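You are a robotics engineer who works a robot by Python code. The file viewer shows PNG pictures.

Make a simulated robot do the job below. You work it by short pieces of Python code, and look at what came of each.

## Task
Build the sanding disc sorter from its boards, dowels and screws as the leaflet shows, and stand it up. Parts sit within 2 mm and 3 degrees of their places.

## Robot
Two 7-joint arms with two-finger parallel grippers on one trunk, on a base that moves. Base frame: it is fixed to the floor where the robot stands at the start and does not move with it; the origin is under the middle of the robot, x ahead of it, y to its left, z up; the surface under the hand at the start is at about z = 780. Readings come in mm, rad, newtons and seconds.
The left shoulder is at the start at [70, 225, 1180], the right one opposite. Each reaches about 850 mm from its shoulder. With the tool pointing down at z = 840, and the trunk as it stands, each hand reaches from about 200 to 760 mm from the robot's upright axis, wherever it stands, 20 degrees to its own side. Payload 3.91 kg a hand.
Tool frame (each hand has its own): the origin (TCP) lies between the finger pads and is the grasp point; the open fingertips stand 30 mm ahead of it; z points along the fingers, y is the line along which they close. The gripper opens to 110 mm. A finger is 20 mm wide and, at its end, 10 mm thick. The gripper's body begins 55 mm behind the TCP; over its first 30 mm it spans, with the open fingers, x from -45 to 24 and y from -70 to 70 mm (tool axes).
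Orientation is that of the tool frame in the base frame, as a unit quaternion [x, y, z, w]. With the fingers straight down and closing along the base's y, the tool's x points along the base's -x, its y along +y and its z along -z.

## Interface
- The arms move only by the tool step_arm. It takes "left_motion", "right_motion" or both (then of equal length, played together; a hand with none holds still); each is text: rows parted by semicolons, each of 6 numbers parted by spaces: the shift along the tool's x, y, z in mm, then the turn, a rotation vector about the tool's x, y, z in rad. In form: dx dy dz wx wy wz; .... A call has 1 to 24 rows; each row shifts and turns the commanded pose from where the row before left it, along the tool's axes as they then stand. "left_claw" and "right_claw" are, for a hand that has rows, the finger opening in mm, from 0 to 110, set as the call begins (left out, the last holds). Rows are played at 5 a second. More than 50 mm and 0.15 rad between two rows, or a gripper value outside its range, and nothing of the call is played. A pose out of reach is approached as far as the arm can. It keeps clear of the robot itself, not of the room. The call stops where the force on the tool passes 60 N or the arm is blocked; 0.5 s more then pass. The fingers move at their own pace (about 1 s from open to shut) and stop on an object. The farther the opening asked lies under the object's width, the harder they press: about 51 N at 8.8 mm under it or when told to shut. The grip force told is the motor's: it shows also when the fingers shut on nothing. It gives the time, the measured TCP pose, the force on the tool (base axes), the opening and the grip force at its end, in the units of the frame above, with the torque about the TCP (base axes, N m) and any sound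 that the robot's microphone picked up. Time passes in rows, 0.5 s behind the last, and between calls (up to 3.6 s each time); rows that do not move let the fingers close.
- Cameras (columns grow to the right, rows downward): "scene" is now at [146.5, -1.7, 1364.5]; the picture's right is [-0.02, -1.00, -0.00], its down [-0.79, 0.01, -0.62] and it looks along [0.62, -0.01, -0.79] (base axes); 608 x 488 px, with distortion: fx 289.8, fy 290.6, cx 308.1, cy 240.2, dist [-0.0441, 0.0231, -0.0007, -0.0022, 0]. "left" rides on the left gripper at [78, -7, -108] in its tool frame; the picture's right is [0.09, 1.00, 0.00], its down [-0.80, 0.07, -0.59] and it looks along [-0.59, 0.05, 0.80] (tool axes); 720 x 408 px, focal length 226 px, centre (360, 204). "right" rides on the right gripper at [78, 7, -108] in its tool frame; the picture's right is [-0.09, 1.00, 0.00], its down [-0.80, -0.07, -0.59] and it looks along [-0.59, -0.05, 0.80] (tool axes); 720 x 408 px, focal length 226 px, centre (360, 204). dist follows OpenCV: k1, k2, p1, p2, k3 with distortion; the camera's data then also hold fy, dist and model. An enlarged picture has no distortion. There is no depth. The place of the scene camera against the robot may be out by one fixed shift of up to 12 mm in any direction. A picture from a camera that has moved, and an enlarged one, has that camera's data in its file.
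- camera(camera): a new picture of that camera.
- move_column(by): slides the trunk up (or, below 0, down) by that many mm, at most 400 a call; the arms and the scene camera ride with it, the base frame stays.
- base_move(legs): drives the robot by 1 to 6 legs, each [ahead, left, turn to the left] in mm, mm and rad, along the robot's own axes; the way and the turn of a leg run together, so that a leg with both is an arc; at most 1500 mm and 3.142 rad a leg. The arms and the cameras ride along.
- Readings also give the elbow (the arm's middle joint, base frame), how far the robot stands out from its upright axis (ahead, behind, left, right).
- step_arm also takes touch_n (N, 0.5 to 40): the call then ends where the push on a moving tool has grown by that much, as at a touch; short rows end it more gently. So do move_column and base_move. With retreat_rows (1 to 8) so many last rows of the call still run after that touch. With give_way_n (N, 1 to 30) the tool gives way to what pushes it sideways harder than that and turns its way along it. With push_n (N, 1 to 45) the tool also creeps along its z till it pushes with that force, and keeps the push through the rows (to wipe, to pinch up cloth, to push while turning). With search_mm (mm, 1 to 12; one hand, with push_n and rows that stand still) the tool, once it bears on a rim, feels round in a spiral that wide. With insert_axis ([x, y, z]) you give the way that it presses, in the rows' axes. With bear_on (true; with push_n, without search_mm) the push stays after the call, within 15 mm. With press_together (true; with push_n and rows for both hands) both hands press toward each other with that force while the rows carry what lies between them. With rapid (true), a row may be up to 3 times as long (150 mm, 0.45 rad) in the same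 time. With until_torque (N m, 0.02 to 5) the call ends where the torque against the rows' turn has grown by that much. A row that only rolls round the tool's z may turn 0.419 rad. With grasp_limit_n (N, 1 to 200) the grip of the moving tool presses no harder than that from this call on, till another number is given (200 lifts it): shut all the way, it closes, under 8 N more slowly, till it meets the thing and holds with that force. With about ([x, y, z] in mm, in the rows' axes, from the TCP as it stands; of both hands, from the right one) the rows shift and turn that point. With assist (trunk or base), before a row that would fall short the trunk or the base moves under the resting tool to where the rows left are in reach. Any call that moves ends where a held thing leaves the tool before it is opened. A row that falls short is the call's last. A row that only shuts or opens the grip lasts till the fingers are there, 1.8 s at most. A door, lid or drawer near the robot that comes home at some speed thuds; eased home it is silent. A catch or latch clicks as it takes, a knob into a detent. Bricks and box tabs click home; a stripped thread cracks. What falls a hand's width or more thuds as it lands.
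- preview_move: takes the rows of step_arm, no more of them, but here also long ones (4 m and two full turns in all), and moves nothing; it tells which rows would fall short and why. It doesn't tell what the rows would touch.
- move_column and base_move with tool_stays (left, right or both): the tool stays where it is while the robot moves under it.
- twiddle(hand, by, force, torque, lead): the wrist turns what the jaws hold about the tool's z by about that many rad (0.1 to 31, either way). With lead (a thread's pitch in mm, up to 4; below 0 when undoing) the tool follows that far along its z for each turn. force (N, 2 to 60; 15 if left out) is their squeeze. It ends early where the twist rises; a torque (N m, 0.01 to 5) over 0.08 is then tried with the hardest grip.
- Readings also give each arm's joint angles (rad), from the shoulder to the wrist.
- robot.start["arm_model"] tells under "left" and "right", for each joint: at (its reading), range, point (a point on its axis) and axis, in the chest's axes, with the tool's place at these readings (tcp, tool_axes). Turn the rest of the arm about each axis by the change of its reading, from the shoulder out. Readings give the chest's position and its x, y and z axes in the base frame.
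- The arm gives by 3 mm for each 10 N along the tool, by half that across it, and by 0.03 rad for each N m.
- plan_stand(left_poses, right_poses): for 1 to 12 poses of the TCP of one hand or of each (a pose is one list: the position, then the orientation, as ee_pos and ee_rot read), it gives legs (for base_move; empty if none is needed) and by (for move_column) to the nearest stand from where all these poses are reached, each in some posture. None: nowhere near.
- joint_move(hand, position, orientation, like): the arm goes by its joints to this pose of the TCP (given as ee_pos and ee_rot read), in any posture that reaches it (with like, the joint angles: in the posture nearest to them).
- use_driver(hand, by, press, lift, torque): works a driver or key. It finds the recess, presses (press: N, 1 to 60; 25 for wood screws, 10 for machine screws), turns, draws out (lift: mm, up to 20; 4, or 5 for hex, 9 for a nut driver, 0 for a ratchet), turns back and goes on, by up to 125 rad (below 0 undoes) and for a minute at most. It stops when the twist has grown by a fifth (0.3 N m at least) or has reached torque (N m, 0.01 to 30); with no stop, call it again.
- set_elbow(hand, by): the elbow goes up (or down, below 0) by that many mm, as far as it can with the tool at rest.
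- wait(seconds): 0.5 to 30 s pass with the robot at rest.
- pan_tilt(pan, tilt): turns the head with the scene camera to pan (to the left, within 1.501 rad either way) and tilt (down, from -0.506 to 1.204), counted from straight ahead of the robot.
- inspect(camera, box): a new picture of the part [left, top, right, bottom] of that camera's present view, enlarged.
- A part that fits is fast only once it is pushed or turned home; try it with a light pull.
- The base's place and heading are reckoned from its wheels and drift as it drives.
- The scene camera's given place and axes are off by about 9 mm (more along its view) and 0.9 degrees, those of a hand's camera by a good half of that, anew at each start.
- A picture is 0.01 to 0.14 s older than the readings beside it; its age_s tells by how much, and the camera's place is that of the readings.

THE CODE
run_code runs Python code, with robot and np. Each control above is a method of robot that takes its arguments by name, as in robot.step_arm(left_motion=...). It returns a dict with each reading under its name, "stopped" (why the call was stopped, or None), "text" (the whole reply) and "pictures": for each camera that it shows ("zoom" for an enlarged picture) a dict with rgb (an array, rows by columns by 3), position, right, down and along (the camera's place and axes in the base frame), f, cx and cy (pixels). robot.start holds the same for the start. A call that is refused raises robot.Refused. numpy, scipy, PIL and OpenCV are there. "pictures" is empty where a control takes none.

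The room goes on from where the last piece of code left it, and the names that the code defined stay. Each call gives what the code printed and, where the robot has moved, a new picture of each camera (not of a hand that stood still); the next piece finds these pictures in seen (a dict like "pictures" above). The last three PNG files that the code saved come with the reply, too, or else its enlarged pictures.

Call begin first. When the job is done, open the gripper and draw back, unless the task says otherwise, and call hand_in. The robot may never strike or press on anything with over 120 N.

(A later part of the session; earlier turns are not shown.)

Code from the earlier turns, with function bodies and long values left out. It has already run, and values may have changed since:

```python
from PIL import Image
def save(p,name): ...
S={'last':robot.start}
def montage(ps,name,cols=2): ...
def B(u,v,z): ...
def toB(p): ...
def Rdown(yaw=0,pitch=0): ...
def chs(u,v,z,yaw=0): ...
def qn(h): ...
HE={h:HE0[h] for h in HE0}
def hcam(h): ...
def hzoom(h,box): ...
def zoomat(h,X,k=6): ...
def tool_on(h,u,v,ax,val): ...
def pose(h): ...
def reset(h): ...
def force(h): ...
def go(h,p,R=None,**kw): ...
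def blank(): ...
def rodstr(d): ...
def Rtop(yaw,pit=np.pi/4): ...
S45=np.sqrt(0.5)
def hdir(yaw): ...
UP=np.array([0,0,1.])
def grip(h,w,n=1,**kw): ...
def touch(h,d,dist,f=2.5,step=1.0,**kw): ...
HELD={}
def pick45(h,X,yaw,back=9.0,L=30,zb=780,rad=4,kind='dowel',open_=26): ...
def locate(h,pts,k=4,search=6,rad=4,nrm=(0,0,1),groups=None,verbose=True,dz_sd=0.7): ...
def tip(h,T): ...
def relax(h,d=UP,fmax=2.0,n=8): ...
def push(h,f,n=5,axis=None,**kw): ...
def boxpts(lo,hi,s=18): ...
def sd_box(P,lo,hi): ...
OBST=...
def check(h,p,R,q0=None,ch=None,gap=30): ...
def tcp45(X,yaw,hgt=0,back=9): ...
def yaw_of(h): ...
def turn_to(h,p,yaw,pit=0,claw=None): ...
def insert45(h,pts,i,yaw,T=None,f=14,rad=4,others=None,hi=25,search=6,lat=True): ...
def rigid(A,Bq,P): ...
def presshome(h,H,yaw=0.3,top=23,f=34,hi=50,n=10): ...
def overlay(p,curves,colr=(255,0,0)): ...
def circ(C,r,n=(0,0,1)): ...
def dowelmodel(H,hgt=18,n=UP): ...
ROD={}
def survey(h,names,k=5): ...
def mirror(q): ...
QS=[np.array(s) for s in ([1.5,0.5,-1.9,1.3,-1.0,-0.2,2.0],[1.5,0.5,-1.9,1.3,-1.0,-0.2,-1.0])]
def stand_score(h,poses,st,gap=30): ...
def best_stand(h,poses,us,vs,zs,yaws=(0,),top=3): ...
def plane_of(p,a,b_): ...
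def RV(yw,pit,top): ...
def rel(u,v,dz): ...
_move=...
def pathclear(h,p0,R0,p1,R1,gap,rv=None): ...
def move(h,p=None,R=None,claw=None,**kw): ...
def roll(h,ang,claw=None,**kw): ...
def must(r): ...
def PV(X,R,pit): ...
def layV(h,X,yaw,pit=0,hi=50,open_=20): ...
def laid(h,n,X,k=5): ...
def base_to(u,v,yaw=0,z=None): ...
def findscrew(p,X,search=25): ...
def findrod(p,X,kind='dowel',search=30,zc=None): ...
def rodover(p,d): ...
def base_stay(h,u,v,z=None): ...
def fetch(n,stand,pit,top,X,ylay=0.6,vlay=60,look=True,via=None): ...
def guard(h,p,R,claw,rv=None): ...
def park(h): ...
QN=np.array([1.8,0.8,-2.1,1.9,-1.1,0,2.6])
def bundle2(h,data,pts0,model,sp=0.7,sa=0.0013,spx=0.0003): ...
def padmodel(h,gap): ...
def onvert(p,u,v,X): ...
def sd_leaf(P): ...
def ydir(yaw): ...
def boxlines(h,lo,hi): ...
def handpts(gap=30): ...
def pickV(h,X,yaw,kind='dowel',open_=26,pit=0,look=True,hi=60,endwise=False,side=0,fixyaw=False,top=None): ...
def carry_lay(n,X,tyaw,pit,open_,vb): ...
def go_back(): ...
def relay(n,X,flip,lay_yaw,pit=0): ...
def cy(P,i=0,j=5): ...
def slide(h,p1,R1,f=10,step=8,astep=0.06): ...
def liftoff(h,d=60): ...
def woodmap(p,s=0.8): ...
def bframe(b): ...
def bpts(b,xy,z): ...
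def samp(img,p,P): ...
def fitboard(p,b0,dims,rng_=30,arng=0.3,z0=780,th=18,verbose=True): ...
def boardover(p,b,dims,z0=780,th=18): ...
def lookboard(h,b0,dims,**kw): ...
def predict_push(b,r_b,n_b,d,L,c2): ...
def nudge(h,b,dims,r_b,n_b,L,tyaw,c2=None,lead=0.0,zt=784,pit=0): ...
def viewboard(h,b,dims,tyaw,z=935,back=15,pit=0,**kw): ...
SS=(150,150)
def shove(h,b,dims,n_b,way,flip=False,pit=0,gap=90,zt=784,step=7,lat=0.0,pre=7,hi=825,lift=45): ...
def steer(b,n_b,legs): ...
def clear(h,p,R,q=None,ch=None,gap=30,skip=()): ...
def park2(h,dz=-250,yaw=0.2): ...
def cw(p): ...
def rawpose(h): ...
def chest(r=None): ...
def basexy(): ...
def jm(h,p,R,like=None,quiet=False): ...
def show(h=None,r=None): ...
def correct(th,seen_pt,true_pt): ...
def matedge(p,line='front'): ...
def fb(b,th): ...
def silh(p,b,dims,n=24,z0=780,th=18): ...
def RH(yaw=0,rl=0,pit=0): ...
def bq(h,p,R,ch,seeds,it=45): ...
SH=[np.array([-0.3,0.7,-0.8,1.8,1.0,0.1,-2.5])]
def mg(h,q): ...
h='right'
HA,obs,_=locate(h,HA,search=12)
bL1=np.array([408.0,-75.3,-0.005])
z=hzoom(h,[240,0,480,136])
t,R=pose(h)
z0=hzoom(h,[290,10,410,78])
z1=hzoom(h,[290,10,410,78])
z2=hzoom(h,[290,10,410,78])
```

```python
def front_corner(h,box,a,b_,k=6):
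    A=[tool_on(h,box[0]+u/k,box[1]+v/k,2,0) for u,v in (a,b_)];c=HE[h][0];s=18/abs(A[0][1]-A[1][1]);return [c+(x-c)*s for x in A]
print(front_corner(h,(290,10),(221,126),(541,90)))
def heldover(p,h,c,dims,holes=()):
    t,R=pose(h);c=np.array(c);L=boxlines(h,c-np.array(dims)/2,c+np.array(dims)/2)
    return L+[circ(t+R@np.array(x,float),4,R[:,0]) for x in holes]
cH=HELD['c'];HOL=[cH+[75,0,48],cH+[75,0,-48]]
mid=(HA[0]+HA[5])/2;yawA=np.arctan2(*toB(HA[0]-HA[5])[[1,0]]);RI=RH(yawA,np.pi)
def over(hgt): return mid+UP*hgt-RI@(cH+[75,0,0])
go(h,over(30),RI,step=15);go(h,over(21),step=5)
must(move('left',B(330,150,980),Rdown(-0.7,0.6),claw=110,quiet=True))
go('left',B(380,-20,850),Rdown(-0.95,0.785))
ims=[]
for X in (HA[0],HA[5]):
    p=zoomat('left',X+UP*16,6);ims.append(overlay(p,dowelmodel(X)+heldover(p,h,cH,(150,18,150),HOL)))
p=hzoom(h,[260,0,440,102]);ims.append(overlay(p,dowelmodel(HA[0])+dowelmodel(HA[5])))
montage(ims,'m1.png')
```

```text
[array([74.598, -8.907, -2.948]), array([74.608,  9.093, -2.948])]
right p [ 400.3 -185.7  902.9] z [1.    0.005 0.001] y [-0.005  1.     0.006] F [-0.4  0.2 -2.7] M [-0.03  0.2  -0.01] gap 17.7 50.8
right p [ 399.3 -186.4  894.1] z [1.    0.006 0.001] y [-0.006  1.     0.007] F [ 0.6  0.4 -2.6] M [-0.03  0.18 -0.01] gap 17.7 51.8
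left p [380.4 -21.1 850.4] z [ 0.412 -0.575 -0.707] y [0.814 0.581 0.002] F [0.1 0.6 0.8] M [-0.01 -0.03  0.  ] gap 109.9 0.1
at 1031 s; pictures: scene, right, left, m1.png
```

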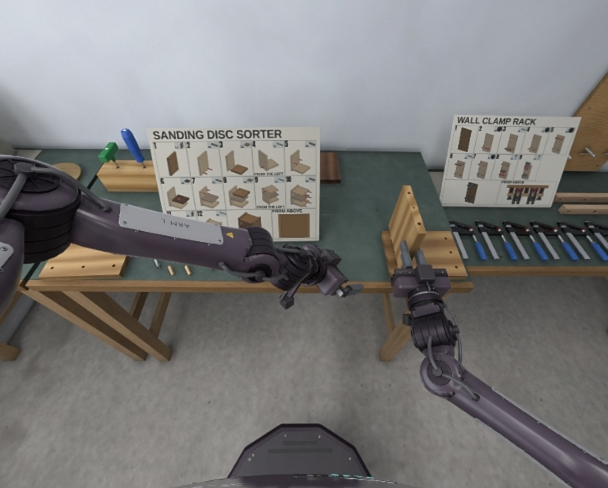

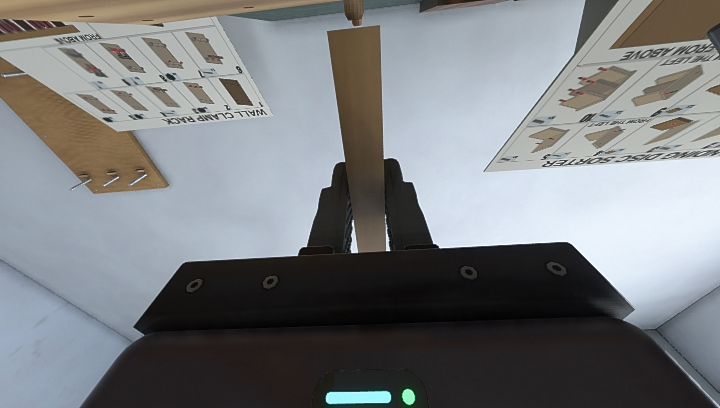

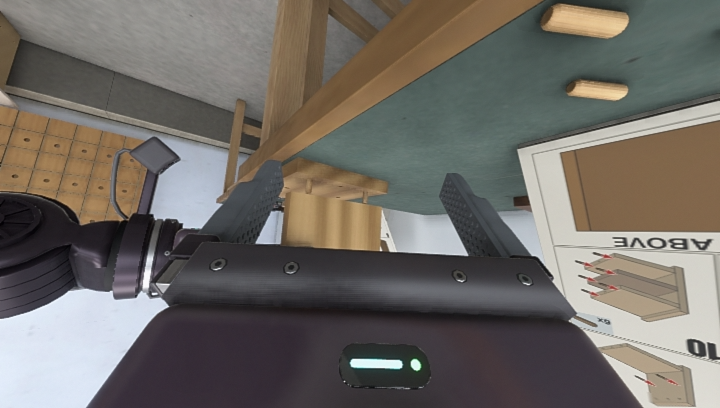

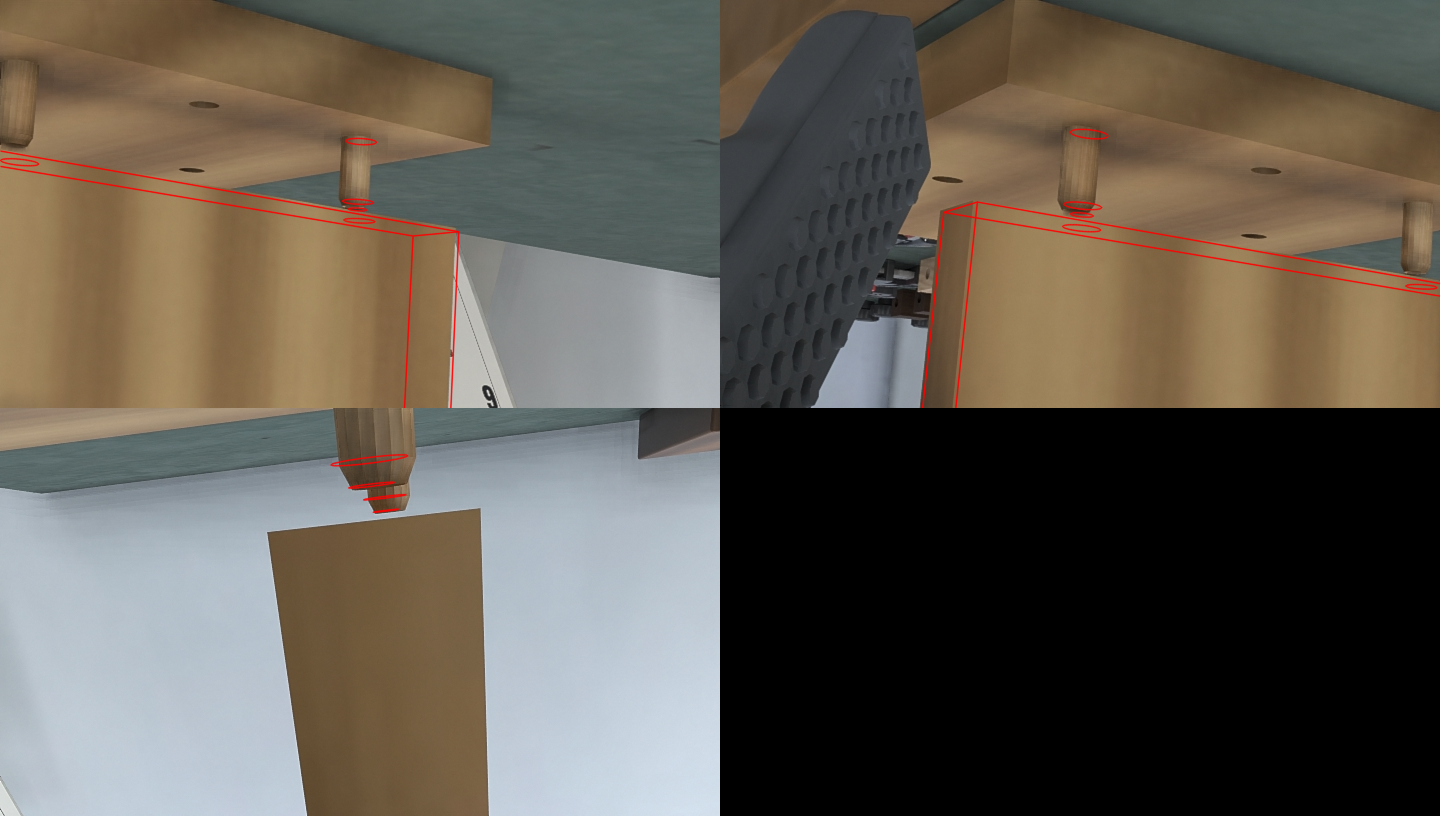

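```python
move(h,pose(h)[0]+B(0,0.4,0),contact=True,quiet=True)
def gapnow(): t,R=rawpose(h);return (t+R@(cH+[75,0,0]))[2]-798
for k in range(8):
    r=move(h,pose(h)[0]-UP*2,contact=True,quiet=True,tail=1)
    F=force(h);print('cmd %.1f'%(tip(h,cH+[75,0,0])[2]-798),'gap %.1f'%gapnow(),F.round(1),toB(S['last'][h+'_moment']).round(2))
    if F[2]>10 or np.hypot(*F[:2])>6: break
ims=[zoomat('left',X+UP*16,6) for X in (HA[0],HA[5])];montage(ims,'m1.png')
```

```text
cmd 19.2 gap 18.5 [-0.5  0.2 -3.3] [ 0.    0.2  -0.02]
cmd 17.2 gap 17.9 [-0.7 -0.1 -2.1] [-0.01  0.18  0.01]
cmd 15.2 gap 15.7 [-1.1 -0.5 -1.7] [-0.08  0.11 -0.1 ]
cmd 13.2 gap 15.4 [-0.3 -0.8  1.2] [-0.13  0.04  0.09]
cmd 11.2 gap 14.7 [-4.4 -0.5  4.2] [-0.12 -0.    0.06]
cmd 9.2 gap 14.5 [-4.2 -0.8  4.8] [-0.12 -0.04 -0.2 ]
cmd 7.2 gap 13.0 [-4.5 -1.3  7.4] [-0.23  0.01 -0.07]
cmd 5.2 gap 13.3 [-4.1 -3.3 11.4] [-0.26 -0.04  0.17]
at 1036 s; pictures: scene, right, m1.png
```

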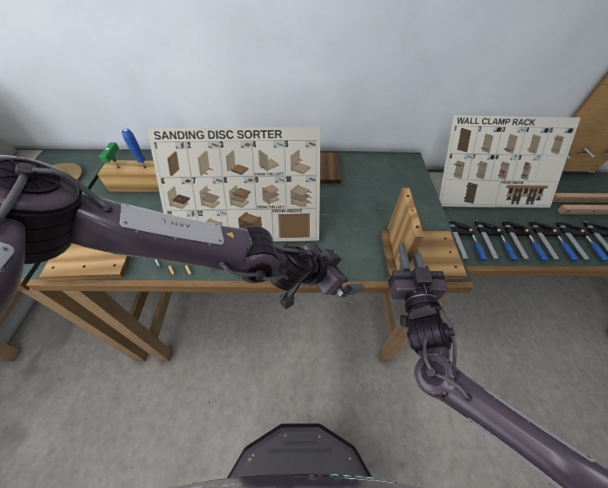

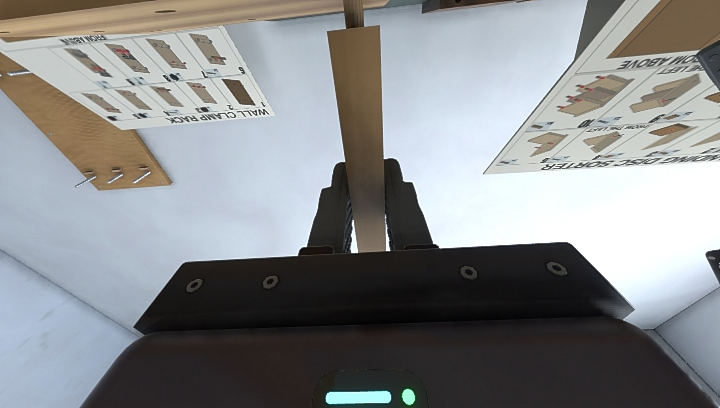

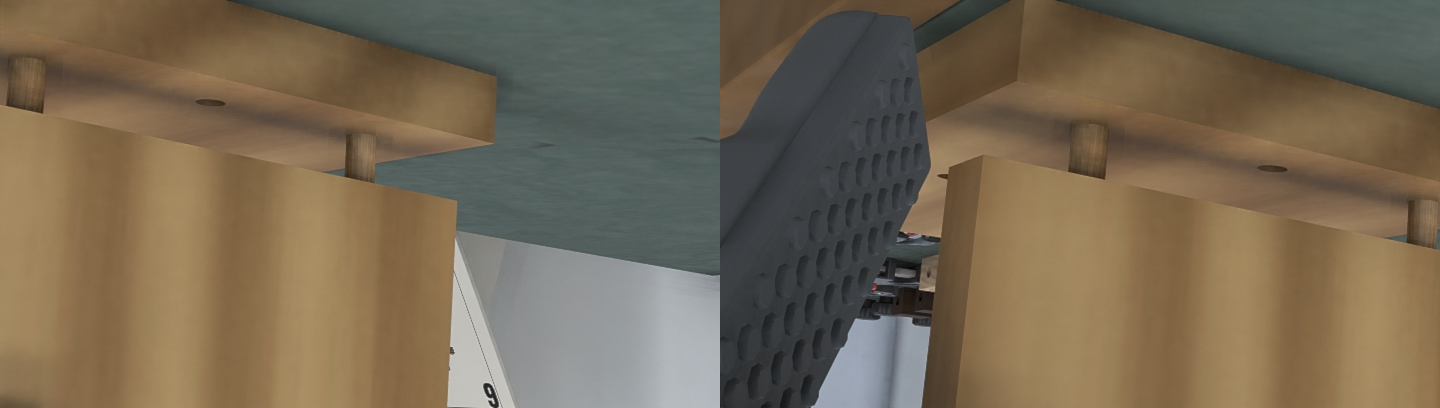

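```python
relax(h,fmax=0.0)
show(h)
grip(h,28,3)
z=hzoom(h,[240,0,480,136])
reset(h);must(move(h,pose(h)[0]+B(-60,0,0),claw=40,step=10,quiet=True))
z2=hzoom(h,[240,0,480,136])
ims=[zoomat('left',X+UP*16,6) for X in (HA[0],HA[5])];montage([z,z2]+ims,'m1.png')
```

```text
right p [ 398.9 -185.8  885. ] z [ 1.    -0.007  0.008] y [0.007 1.    0.004] F [-2.4 -0.3 -1. ] M [-0.15 -0.12 -0.11] gap 17.7 51.3
at 1041 s; pictures: scene, right, m1.png
```

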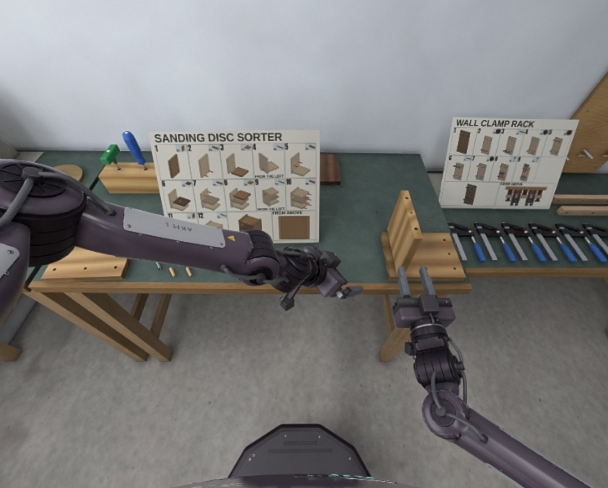

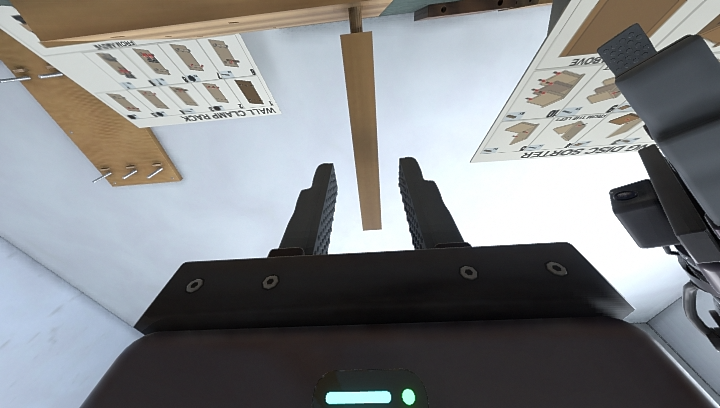

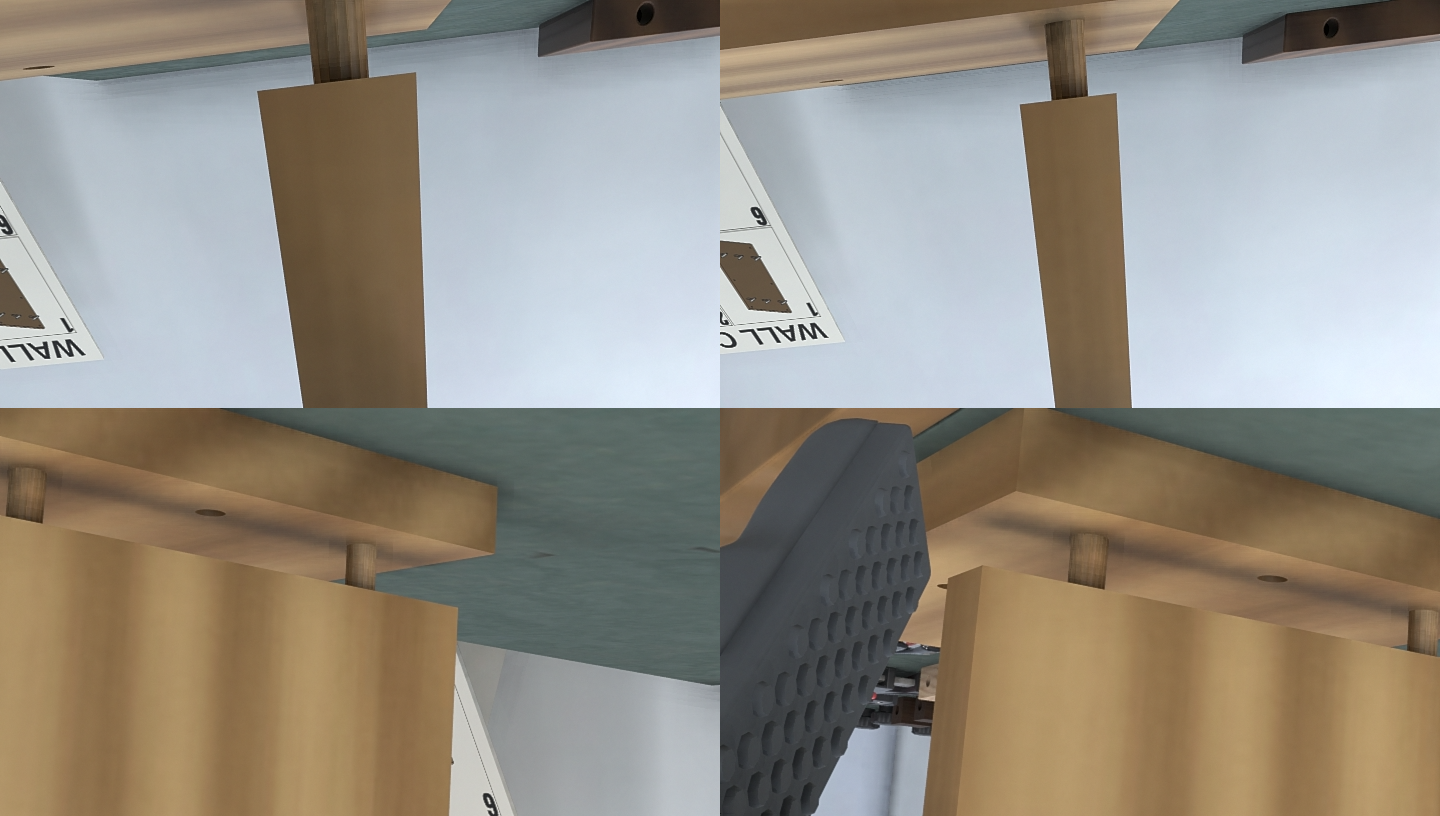

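```python
OBST['asm1']=((395,-197,798),(547,-177,962))
must(move('left',B(300,40,900),quiet=True))
must(move(h,B(340,-250,1030),Rdown(0,1.1),claw=0,quiet=True))
base_to(-30,40,z=1300)
must(move(h,B(460,-200,1040),Rdown(0.0,0),quiet=True));print(qn(h))
must(move(h,B(520,-250,1040),Rdown(0.5,0),quiet=True))
HA,obs,_=locate(h,HA,search=10);mid=(HA[0]+HA[5])/2;print(toB(mid))
go('left',B(400,-30,850),Rdown(-1.05,0.785),quiet=True)
go(h,mid+UP*(163+30+12),Rdown(0.0,0),quiet=True)
r=touch(h,-UP,18,f=2.5);print('gap at touch',pose(h)[0][2]-30-948)
for f_ in (20,30,45):
    push(h,f_,8);print(f_,'gap',round(rawpose(h)[0][2]-30-948,1),force(h).round(1))
ims=[zoomat('left',X+UP*10,6) for X in (HA[0],HA[5])];montage(ims,'m1.png')
```

```text
base [-25.019  39.092  -0.005]
[-0.916  2.487  0.684  1.843 -1.009  0.367  2.639]
  holes [1, 2, 4, 6] shift [ 0.87  0.27 -0.41] yaw -0.0050 rms 0.26 r [3.89, 3.9, 3.59, 3.89]
[ 472.731 -186.186  797.711]
gap at touch 11.5
20 gap 11.3 [-1.5 -1.5 18.7]
30 gap 7.9 [-3.2 -3.4 29.2]
45 gap 5.5 [-5.7 -5.6 43.7]
at 1064 s; pictures: scene, right, left, m1.png
```

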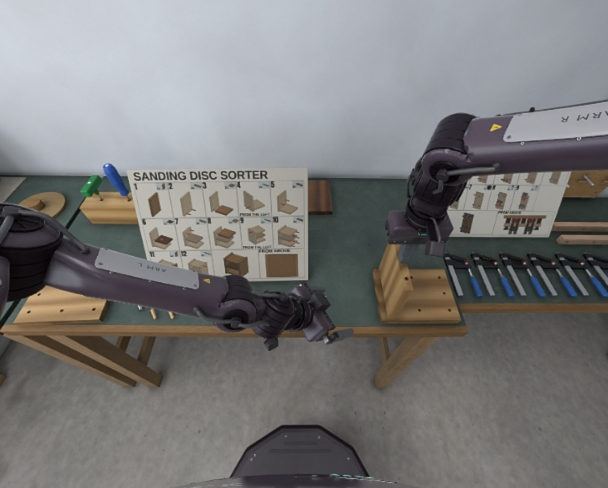

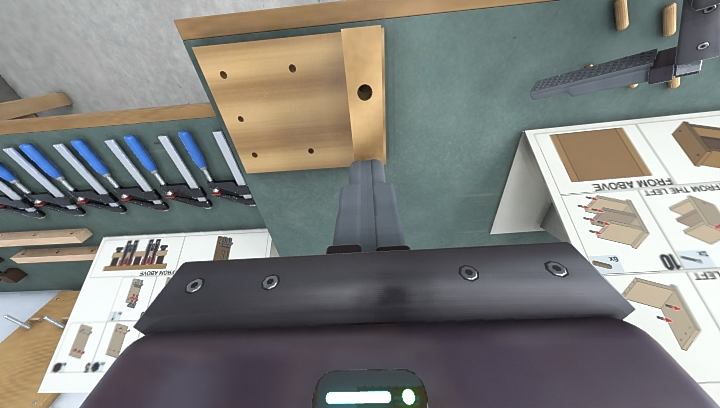

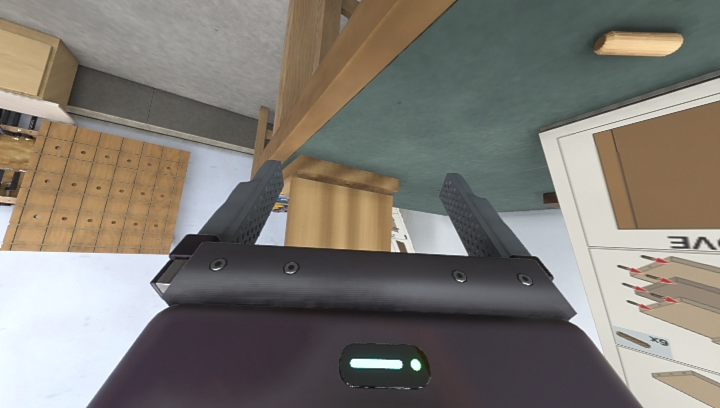

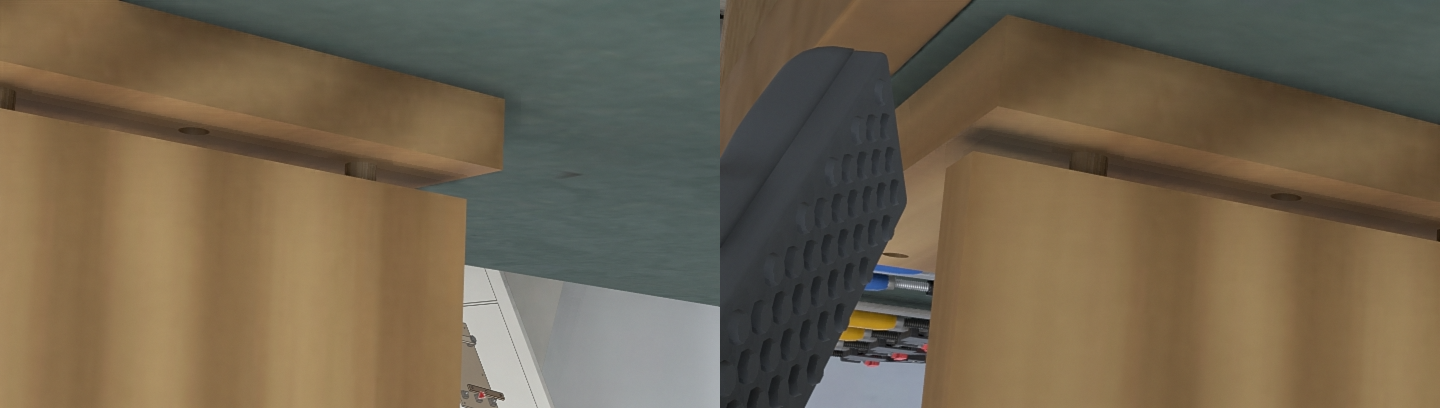

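```python
def press_at(h,X,f=45,n=10,yaw=0.0,hi=14,verbose=True):
    "X: expected top surface point"
    R=Rdown(yaw,0);go(h,X+UP*(30+hi),R,claw=0,quiet=True)
    r=touch(h,-UP,hi+8,f=2.5);z0=pose(h)[0][2]-30
    push(h,f,n);z1=rawpose(h)[0][2]-30;F=force(h)
    if verbose: print('  pressed at',toB(X)[:2].round(),'top %.1f -> %.1f'%(z0,z1),F.round(1))
    move(h,pose(h)[0]+UP*(f*0.55+hi),contact=True,step=10,tail=1,quiet=True);reset(h);return z1
move(h,pose(h)[0]+UP*36,contact=True,step=10,tail=1,quiet=True);reset(h)
ims=[]
for X in (HA[0],HA[5]):
    press_at(h,X+UP*155,hi=8);ims.append(zoomat('left',mid+UP*10,5))
montage(ims,'m1.png')
```

```text
Traceback (most recent call last):
  File "code94", line 4, in press_at
    R=Rdown(yaw,0);go(h,X+UP*(30+hi),R,claw=0,quiet=True)
                   ~~^^^^^^^^^^^^^^^^^^^^^^^^^^^^^^^^^^^^
  File "code21", line 41, in go
    r=move(h,p,R,quiet=True,**kw)
  File "code42", line 19, in move
    if np.linalg.norm(p-p0)>8 or np.linalg.norm(R-R0)>0.05: guard(h,p,R,claw)
                                                            ~~~~~^^^^^^^^^^^^
  File "code49", line 12, in guard
    if 'every row is in reach' not in t: raise Exception('to %s: %s'%(toB(p).round(),t))
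                                         ^^^^^^^^^^^^^^^^^^^^^^^^^^^^^^^^^^^^^^^^^^^^^^^
Exception: to [ 521. -186.  991.]: right hand would fall short: row 2 (row 2: joint 1, 2 at its end (1 is at the shoulder); short by 22.0 mm and 0.0 rad; another posture of the arm reaches the last pose; with assist the robot looks for a place from which the rows are in reach)
at 1065 s; pictures: scene, right
```

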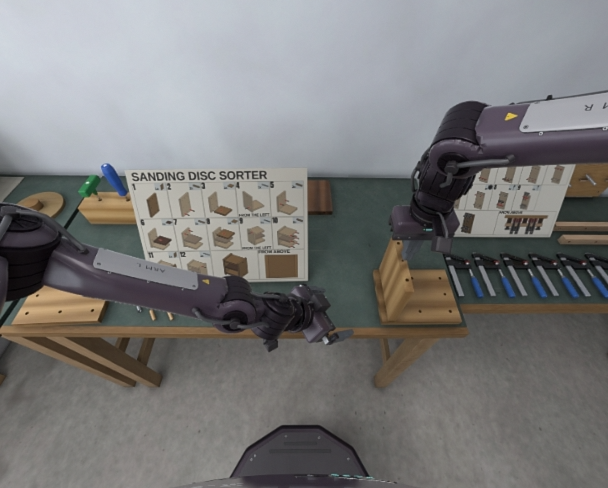

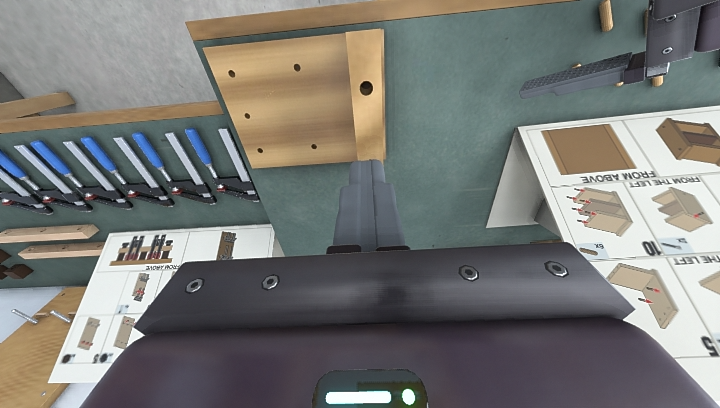

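```python
def normal(h,p,R):
    if qn(h)[1]>1.5 or qn(h)[2]>0: jm(h,p,R,like=QN,quiet=True);print(h,'posture',qn(h))
must(move(h,B(400,-300,1080),Rdown(0,0.1),quiet=True))
normal(h,B(430,-300,1090),Rdown(0,0.1))
must(move(h,B(500,-200,1030),Rdown(0,0),quiet=True))
ims=[]
for X in (HA[0],HA[5]):
    press_at(h,X+UP*155,hi=8);ims.append(zoomat('left',mid+UP*10,5))
montage(ims,'m1.png')
```

```text
right posture [ 2.1    1.18  -2.032  1.918 -1.459  0.131  2.278]
  pressed at [ 521. -186.] top 952.8 -> 951.0 [-4.3 -5.5 45.4]
  pressed at [ 425. -186.] top 953.9 -> 952.4 [-10.1  -4.7  46. ]
at 1089 s; pictures: scene, right, m1.png
```

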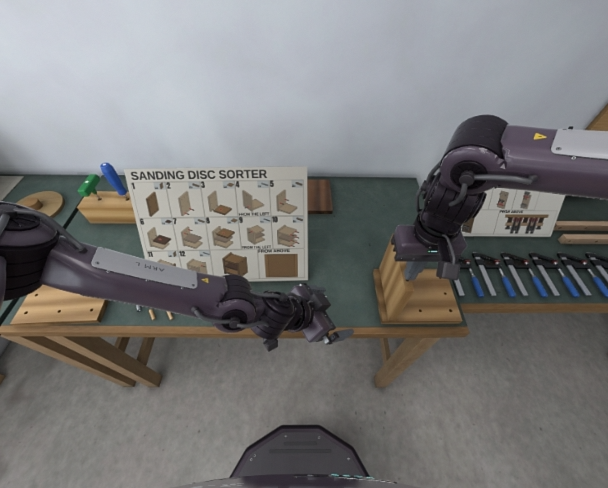

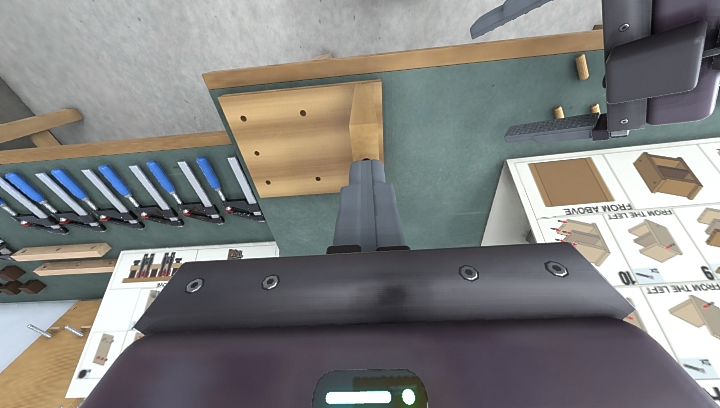

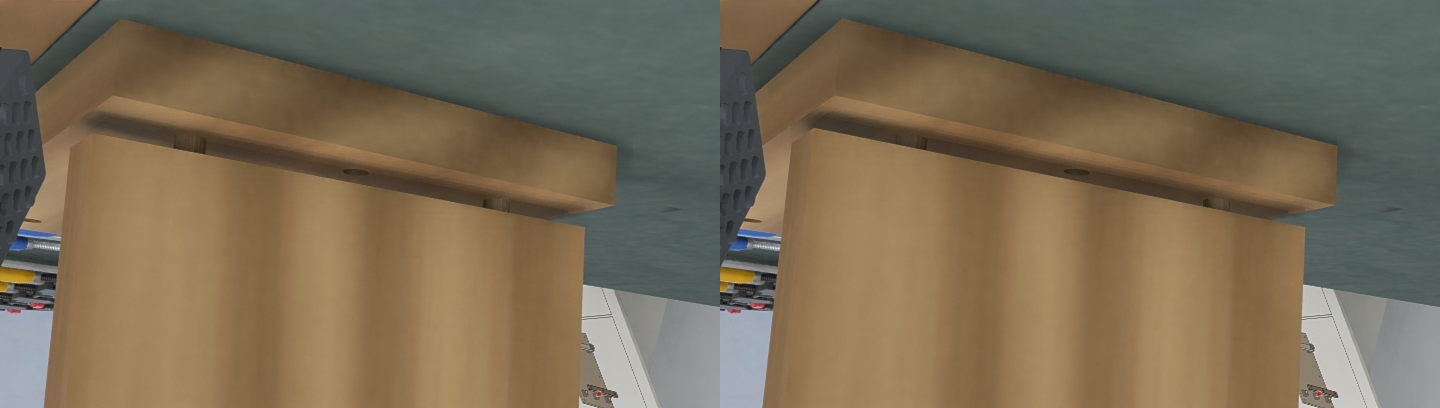

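```python
ax=(HA[0]-HA[5])/96;zt=[952,952.5];ims=[]
for k in range(6):
    s_=1 if k%2==0 else -1
    zt[k%2]=press_at(h,np.r_[(mid+ax*s_*56)[:2],zt[k%2]],hi=6,n=9)
    if k%2: ims.append(zoomat('left',mid+UP*10,5))
montage(ims,'m1.png')
```

```text
pressed at [ 529. -186.] top 951.9 -> 951.6 [-3.5 -6.6 45.4]
  pressed at [ 417. -186.] top 953.1 -> 950.8 [-9.3 -4.9 44.8]
  pressed at [ 529. -186.] top 952.4 -> 950.8 [-4.5 -4.5 45. ]
  pressed at [ 417. -186.] top 951.3 -> 950.1 [-10.5  -4.4  45.3]
  pressed at [ 529. -186.] top 950.7 -> 949.7 [-3.4 -5.7 45.2]
  pressed at [ 417. -186.] top 951.1 -> 948.7 [-10.6  -5.8  45.6]
at 1132 s; pictures: scene, right, m1.png
```

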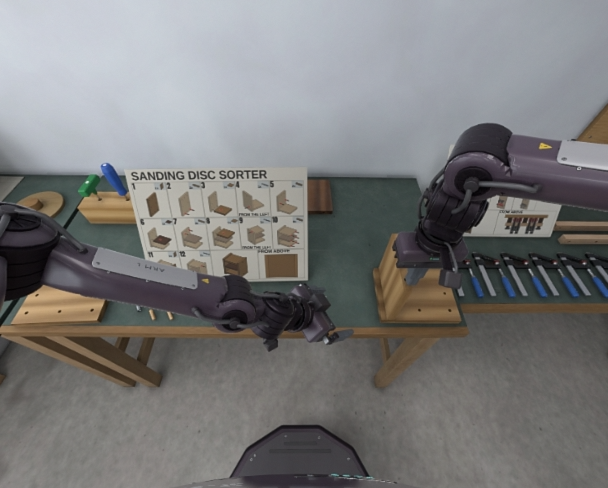

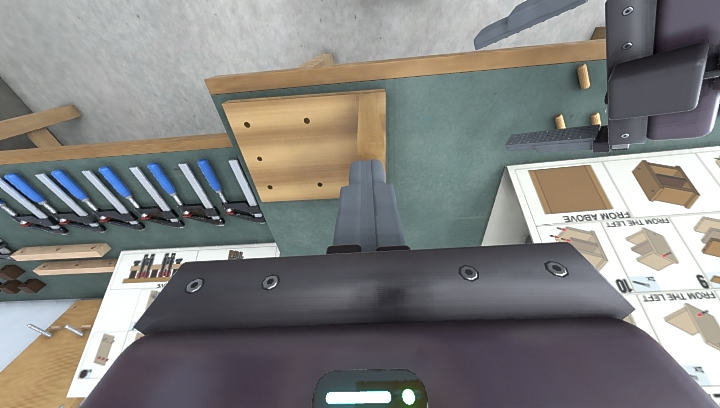

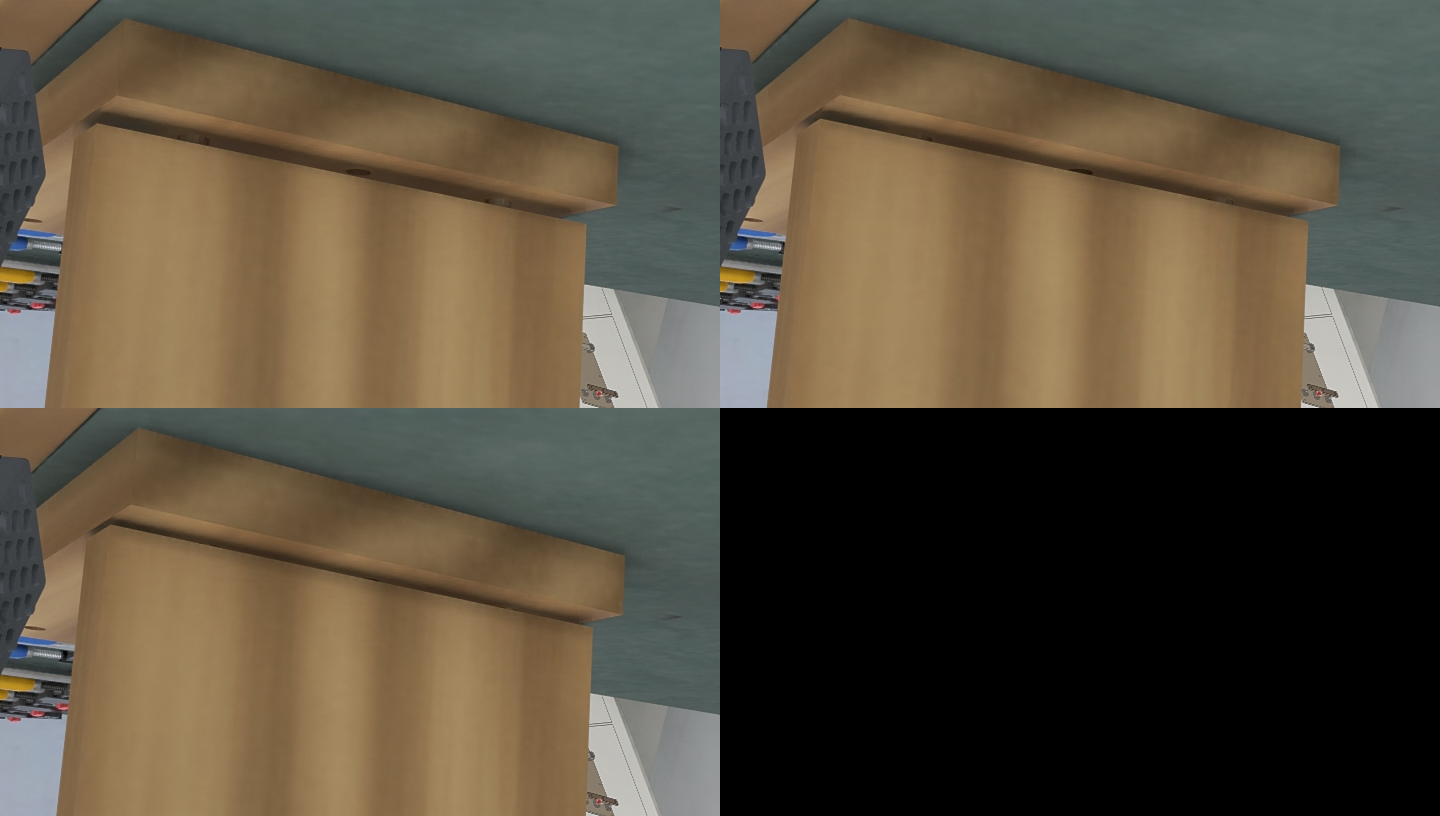

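```python
def press_at(h,X,f=45,n=8,yaw=0.0,hi=14,verbose=True,pit=0):
    "X: expected top surface point; over 45 N the last part goes by small steps"
    R=Rdown(yaw,0);go(h,X+UP*(30+hi),R,claw=0,quiet=True)
    r=touch(h,-UP,hi+8,f=2.5);z0=pose(h)[0][2]-30
    push(h,min(f,45),n)
    for k in range(8):
        F=force(h)
        if f<=45 or np.linalg.norm(F)>f-1.5: break
        r=_move(h,pose(h)[0]-UP*min(3,(f-np.linalg.norm(F))*0.33),contact=True,quiet=True,tail=1)
        if r['stopped']: break
    z1=rawpose(h)[0][2]-30;F=force(h)
    if verbose: print('  pressed at',toB(X)[:2].round(),'top %.1f -> %.1f'%(z0,z1),F.round(1))
    move(h,pose(h)[0]+UP*(f*0.55+hi),contact=True,step=10,tail=1,quiet=True);reset(h);return z1
must(move(h,B(520,-250,1040),Rdown(0.5,0),quiet=True))
HA,obs,_=locate(h,HA,search=10);mid=(HA[0]+HA[5])/2;print(toB(mid));ax=(HA[0]-HA[5])/96
for k in range(4):
    s_=1 if k%2==0 else -1
    zt[k%2]=press_at(h,np.r_[(mid+ax*s_*45)[:2],950],f=56,hi=6,n=7)
    if k%2: ims.append(zoomat('left',mid+UP*10,5))
montage(ims[-2:],'m1.png')
```

```text
holes [1, 2, 4, 6] shift [-0.7  -0.05  0.67] yaw -0.0127 rms 0.42 r [3.91, 3.92, 3.61, 3.94]
[ 473.518 -186.105  798.381]
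  pressed at [ 519. -187.] top 950.2 -> 947.5 [-3.6 -7.6 55.7]
  pressed at [ 429. -185.] top 950.0 -> 948.9 [-9.7 -5.8 54.8]
  pressed at [ 519. -187.] top 949.8 -> 947.1 [-4.1 -7.1 54.8]
  pressed at [ 429. -185.] top 948.3 -> 948.5 [-7.3 -5.  54.1]
at 1171 s; pictures: scene, right, m1.png
```

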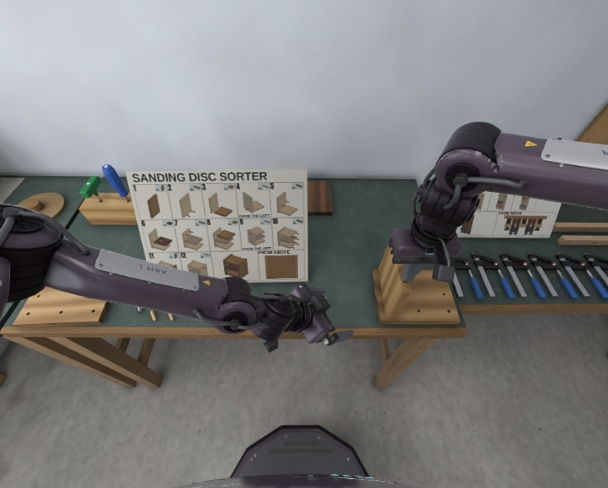

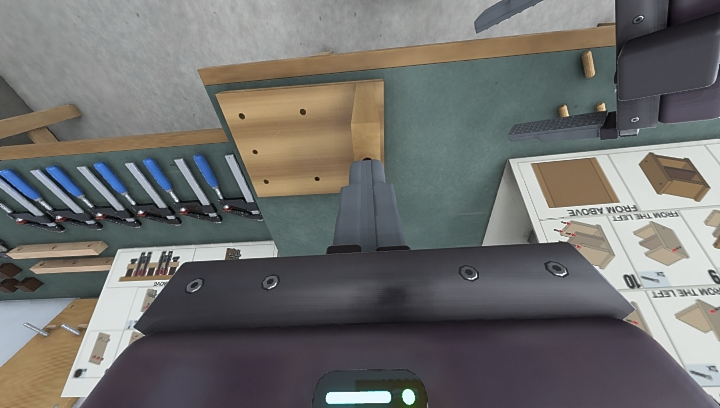

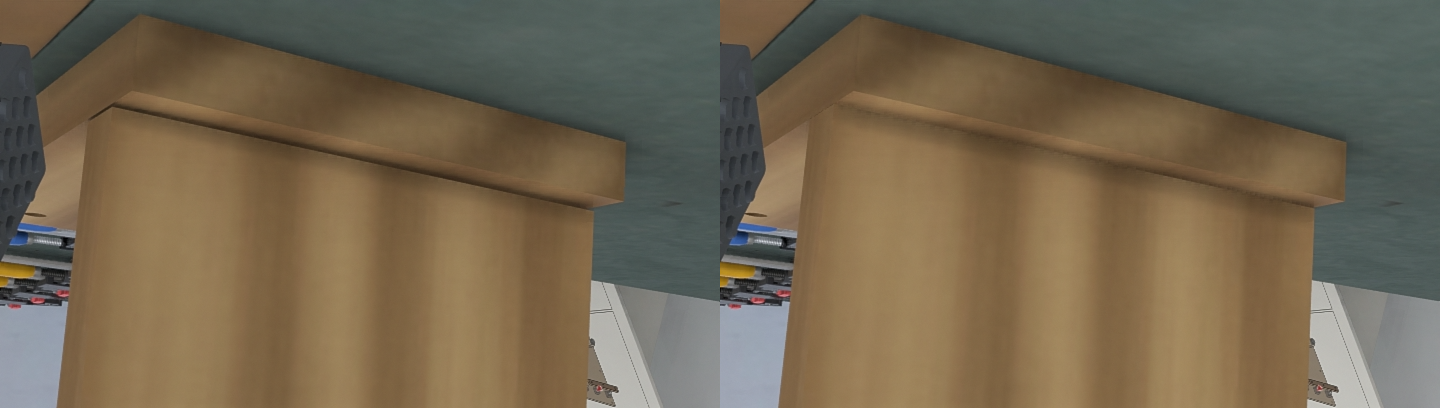

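```python
OBST['asm1']=((397,-197,798),(550,-176,949))
for st in [(30,-170,1330),(100,20,1330),(170,210,1330),(190,230,1300),(170,260,1330)]:
    ch=chs(*st);line=str(st)
    for yw in (0,0.3):
        q=bq('right',B(473,-230,865)-hdir(yw)*35,RH(yw,0),ch,SH);line+=' hold%.1f'%yw+mg('right',q)+(' %s'%q.round(2) if q is not None else '')
    for z in (908,1030): line+=' drv'+mg('left',bq('left',B(755,641,z),Rdown(0,0),ch,[QN]))+mg('left',bq('left',B(755,641,z),Rdown(np.pi,0),ch,[QS[1]]))
    print(line)
for st in [(-25,39,1300),(30,-170,1330),(0,-100,1300)]:
    for n in ('s1','s3','s2'):
        q=bq('left',tcp45(ROD[n]['X'],0.6,10,13),Rtop(0.6),chs(*st),[np.array([1.4,0.7,-2.0,1.8,-1.0,-0.6,-0.3])]);print(st,n,mg('left',q),None if q is None else q.round(2))
```

```text
(30, -170, 1330) hold0.0 0.26 [-0.1   0.22 -1.15  1.3   1.21  0.2  -2.67] hold0.3 0.39 [ 0.04  0.49 -1.35  1.42  1.08  0.18 -2.52] drv  --   --  drv  --   -- 
(100, 20, 1330) hold0.0 0.33 [-0.45  0.63 -0.85  1.55  1.13  0.36 -2.44] hold0.3 0.40 [-0.35  0.85 -0.98  1.52  1.06  0.48 -2.28] drv  --   --  drv  --   -- 
(170, 210, 1330) hold0.0 0.36 [-0.76  0.75 -0.41  1.35  1.1   0.64 -2.01] hold0.3 0.41 [-0.69  0.82 -0.41  1.17  1.06  0.94 -1.87] drv 0.25 0.27 drv 0.11 0.13
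(190, 230, 1300) hold0.0 0.25 [-0.91  0.81 -0.32  1.44  1.15  0.63 -1.96] hold0.3 0.31 [-0.84  0.87 -0.3   1.25  1.1   0.94 -1.81] drv 0.21 0.23 drv 0.09 0.10
(170, 260, 1330) hold0.0 0.40 [-0.74  0.74 -0.31  1.22  1.07  0.72 -1.9 ] hold0.3 0.46 [-0.63  0.78 -0.29  0.99  1.01  1.08 -1.77] drv 0.24 0.26 drv 0.12 0.14
(-25, 39, 1300) s1  0.54 [ 0.77  0.59 -1.56  1.67 -0.83 -1.47 -0.34]
(-25, 39, 1300) s3  0.63 [ 0.87  0.7  -1.69  1.73 -0.77 -1.38 -0.32]
(-25, 39, 1300) s2  0.71 [ 0.96  0.83 -1.84  1.79 -0.53 -1.3  -0.47]
(30, -170, 1330) s1  0.71 [ 0.45  1.16 -1.59  1.8   0.46 -1.03 -1.41]
(30, -170, 1330) s3  0.74 [ 0.41  1.23 -1.52  1.77  0.37 -0.92 -1.34]
(30, -170, 1330) s2  0.79 [ 0.39  1.3  -1.49  1.72  0.31 -0.81 -1.28]
(0, -100, 1300) s1  0.63 [ 0.9   1.03 -1.92  1.88  0.02 -1.25 -0.94]
(0, -100, 1300) s3  0.65 [ 0.63  1.14 -1.65  1.87  0.24 -1.13 -1.26]
(0, -100, 1300) s2  0.67 [ 0.53  1.24 -1.53  1.84  0.21 -1.01 -1.27]
at 1171 s; pictures: none, as the robot has not moved
```

```python
must(move('left',rel(400,280,-340),Rdown(-0.3,0.5),claw=44,quiet=True));print(qn('left'))
must(move('right',rel(420,-260,-250),quiet=True))
base_to(10,-150,z=1330)
h='left'
must(move(h,B(400,250,930),Rdown(0.0,0.6),quiet=True));print(qn(h))
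roll(h,np.pi);print(qn(h))
X=ROD['s4']['X'];go(h,tcp45(X,0.6,70,13),Rtop(0.6),quiet=True);print(qn(h))
p=zoomat(h,X,4);d=findrod(p,X,'screw',20);print(rodstr(d));Image.fromarray(rodover(p,d)).save('z1.png')
```

```text
[ 1.576  1.56  -2.023  2.302 -0.714 -0.447  1.777]
base [   9.821 -151.497   -0.002]
[ 1.475  1.731 -2.229  2.098 -0.241 -0.412  1.564]
[ 1.157  1.717 -1.939  2.108 -0.202 -0.401 -1.539]
[ 1.018  1.543 -1.991  1.632  0.099 -0.501 -1.122]
at [449.5 457.2 784.2] yaw 0.604 L 48.4 W 3.9 ends 3.7/4.3
at 1184 s; pictures: scene, right, left, z1.png
```

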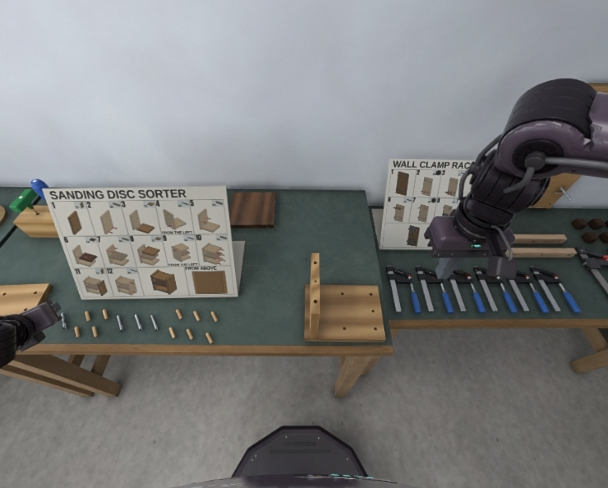

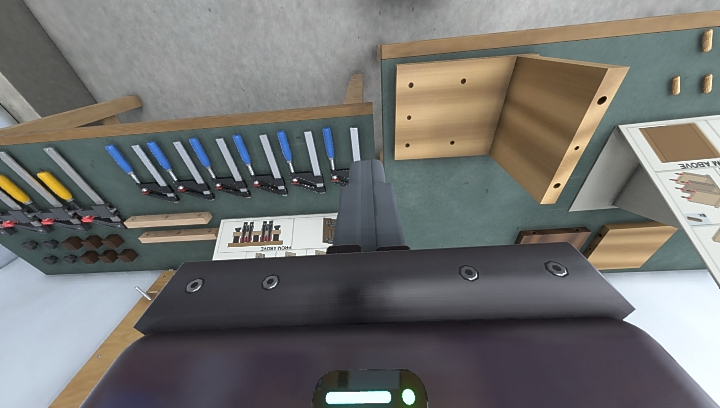

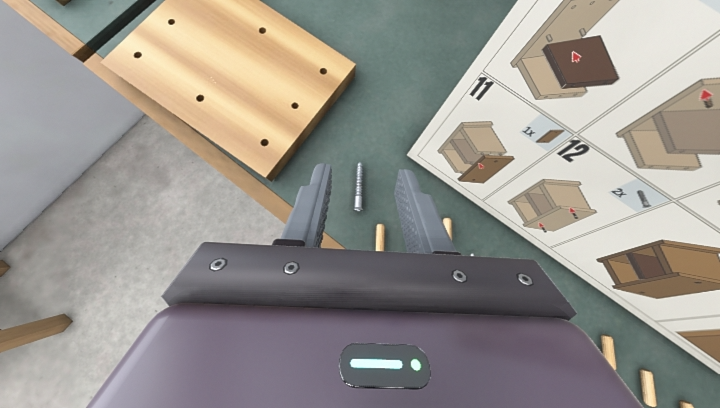

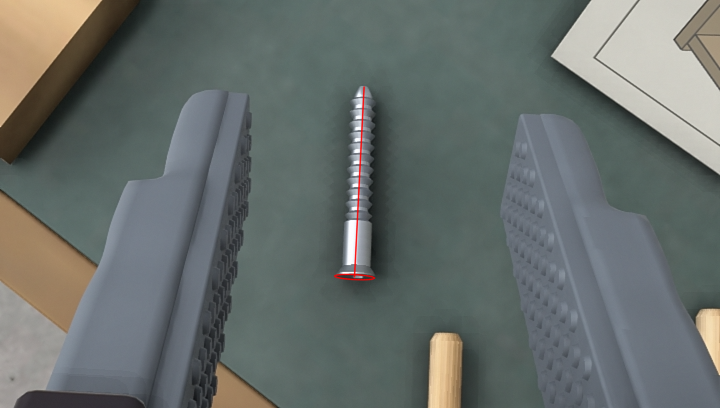

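```python
def pick45(h,X,yaw,back=9.0,kind='dowel',open_=26,look=True):
    R=Rtop(yaw);p=None
    if look:
        must(go(h,tcp45(X,yaw,45,back),R,claw=44,quiet=True))
        p=zoomat(h,X,5);d=findrod(p,X,kind,search=16);print('  look',rodstr(d))
        if d is None: save(p,'z1.png');raise Exception('rod not seen')
        yaw+=(d['yaw']-yaw+np.pi/2)%np.pi-np.pi/2;X=d['X'];R=Rtop(yaw)
    must(go(h,tcp45(X,yaw,22,back),R,claw=open_,quiet=True));must(move(h,tcp45(X,yaw,5,back),R,quiet=True))
    r=touch(h,-UP,9,f=2.0,step=0.6);z=pose(h)[0][2]-40*S45-780
    if z>2.8: raise Exception('touched early %.1f'%z)
    p1=hzoom(h,[305,110,425,178] if kind=='screw' else [305,140,425,208])
    grip(h,0,3)
    move(h,pose(h)[0]+UP*45,step=10,quiet=True)
    p3=hzoom(h,[305,110,425,178] if kind=='screw' else [305,140,425,208]);print('  touch %.1f'%z,bool(r['stopped']),'gap',S['last'][h+'_finger_gap'])
    if S['last'][h+'_finger_gap']<3: raise Exception('nothing held')
    return p1,p3
SANG=np.deg2rad(43.1);SAX=np.array([np.sin(SANG),0,np.cos(SANG)]);STIP=np.array([-6.75,0,26.75])+38*SAX
def rodmodel(h,T,A,L,r):
    t,R=pose(h);return [[t+R@T,t+R@(T-A*L)],circ(t+R@T,r*0.4,R@A),circ(t+R@(T-A*L),r,R@A)]
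p1,p3=pick45(h,d['X'],d['yaw'],back=13,kind='screw',open_=22,look=False)
p4=hzoom(h,[270,120,450,222])
montage([p1,p3,overlay(p4,rodmodel(h,STIP,SAX,50,5))],'m1.png')
```

```text
touch -0.2 True gap 5.3
at 1193 s; pictures: scene, left, m1.png
```

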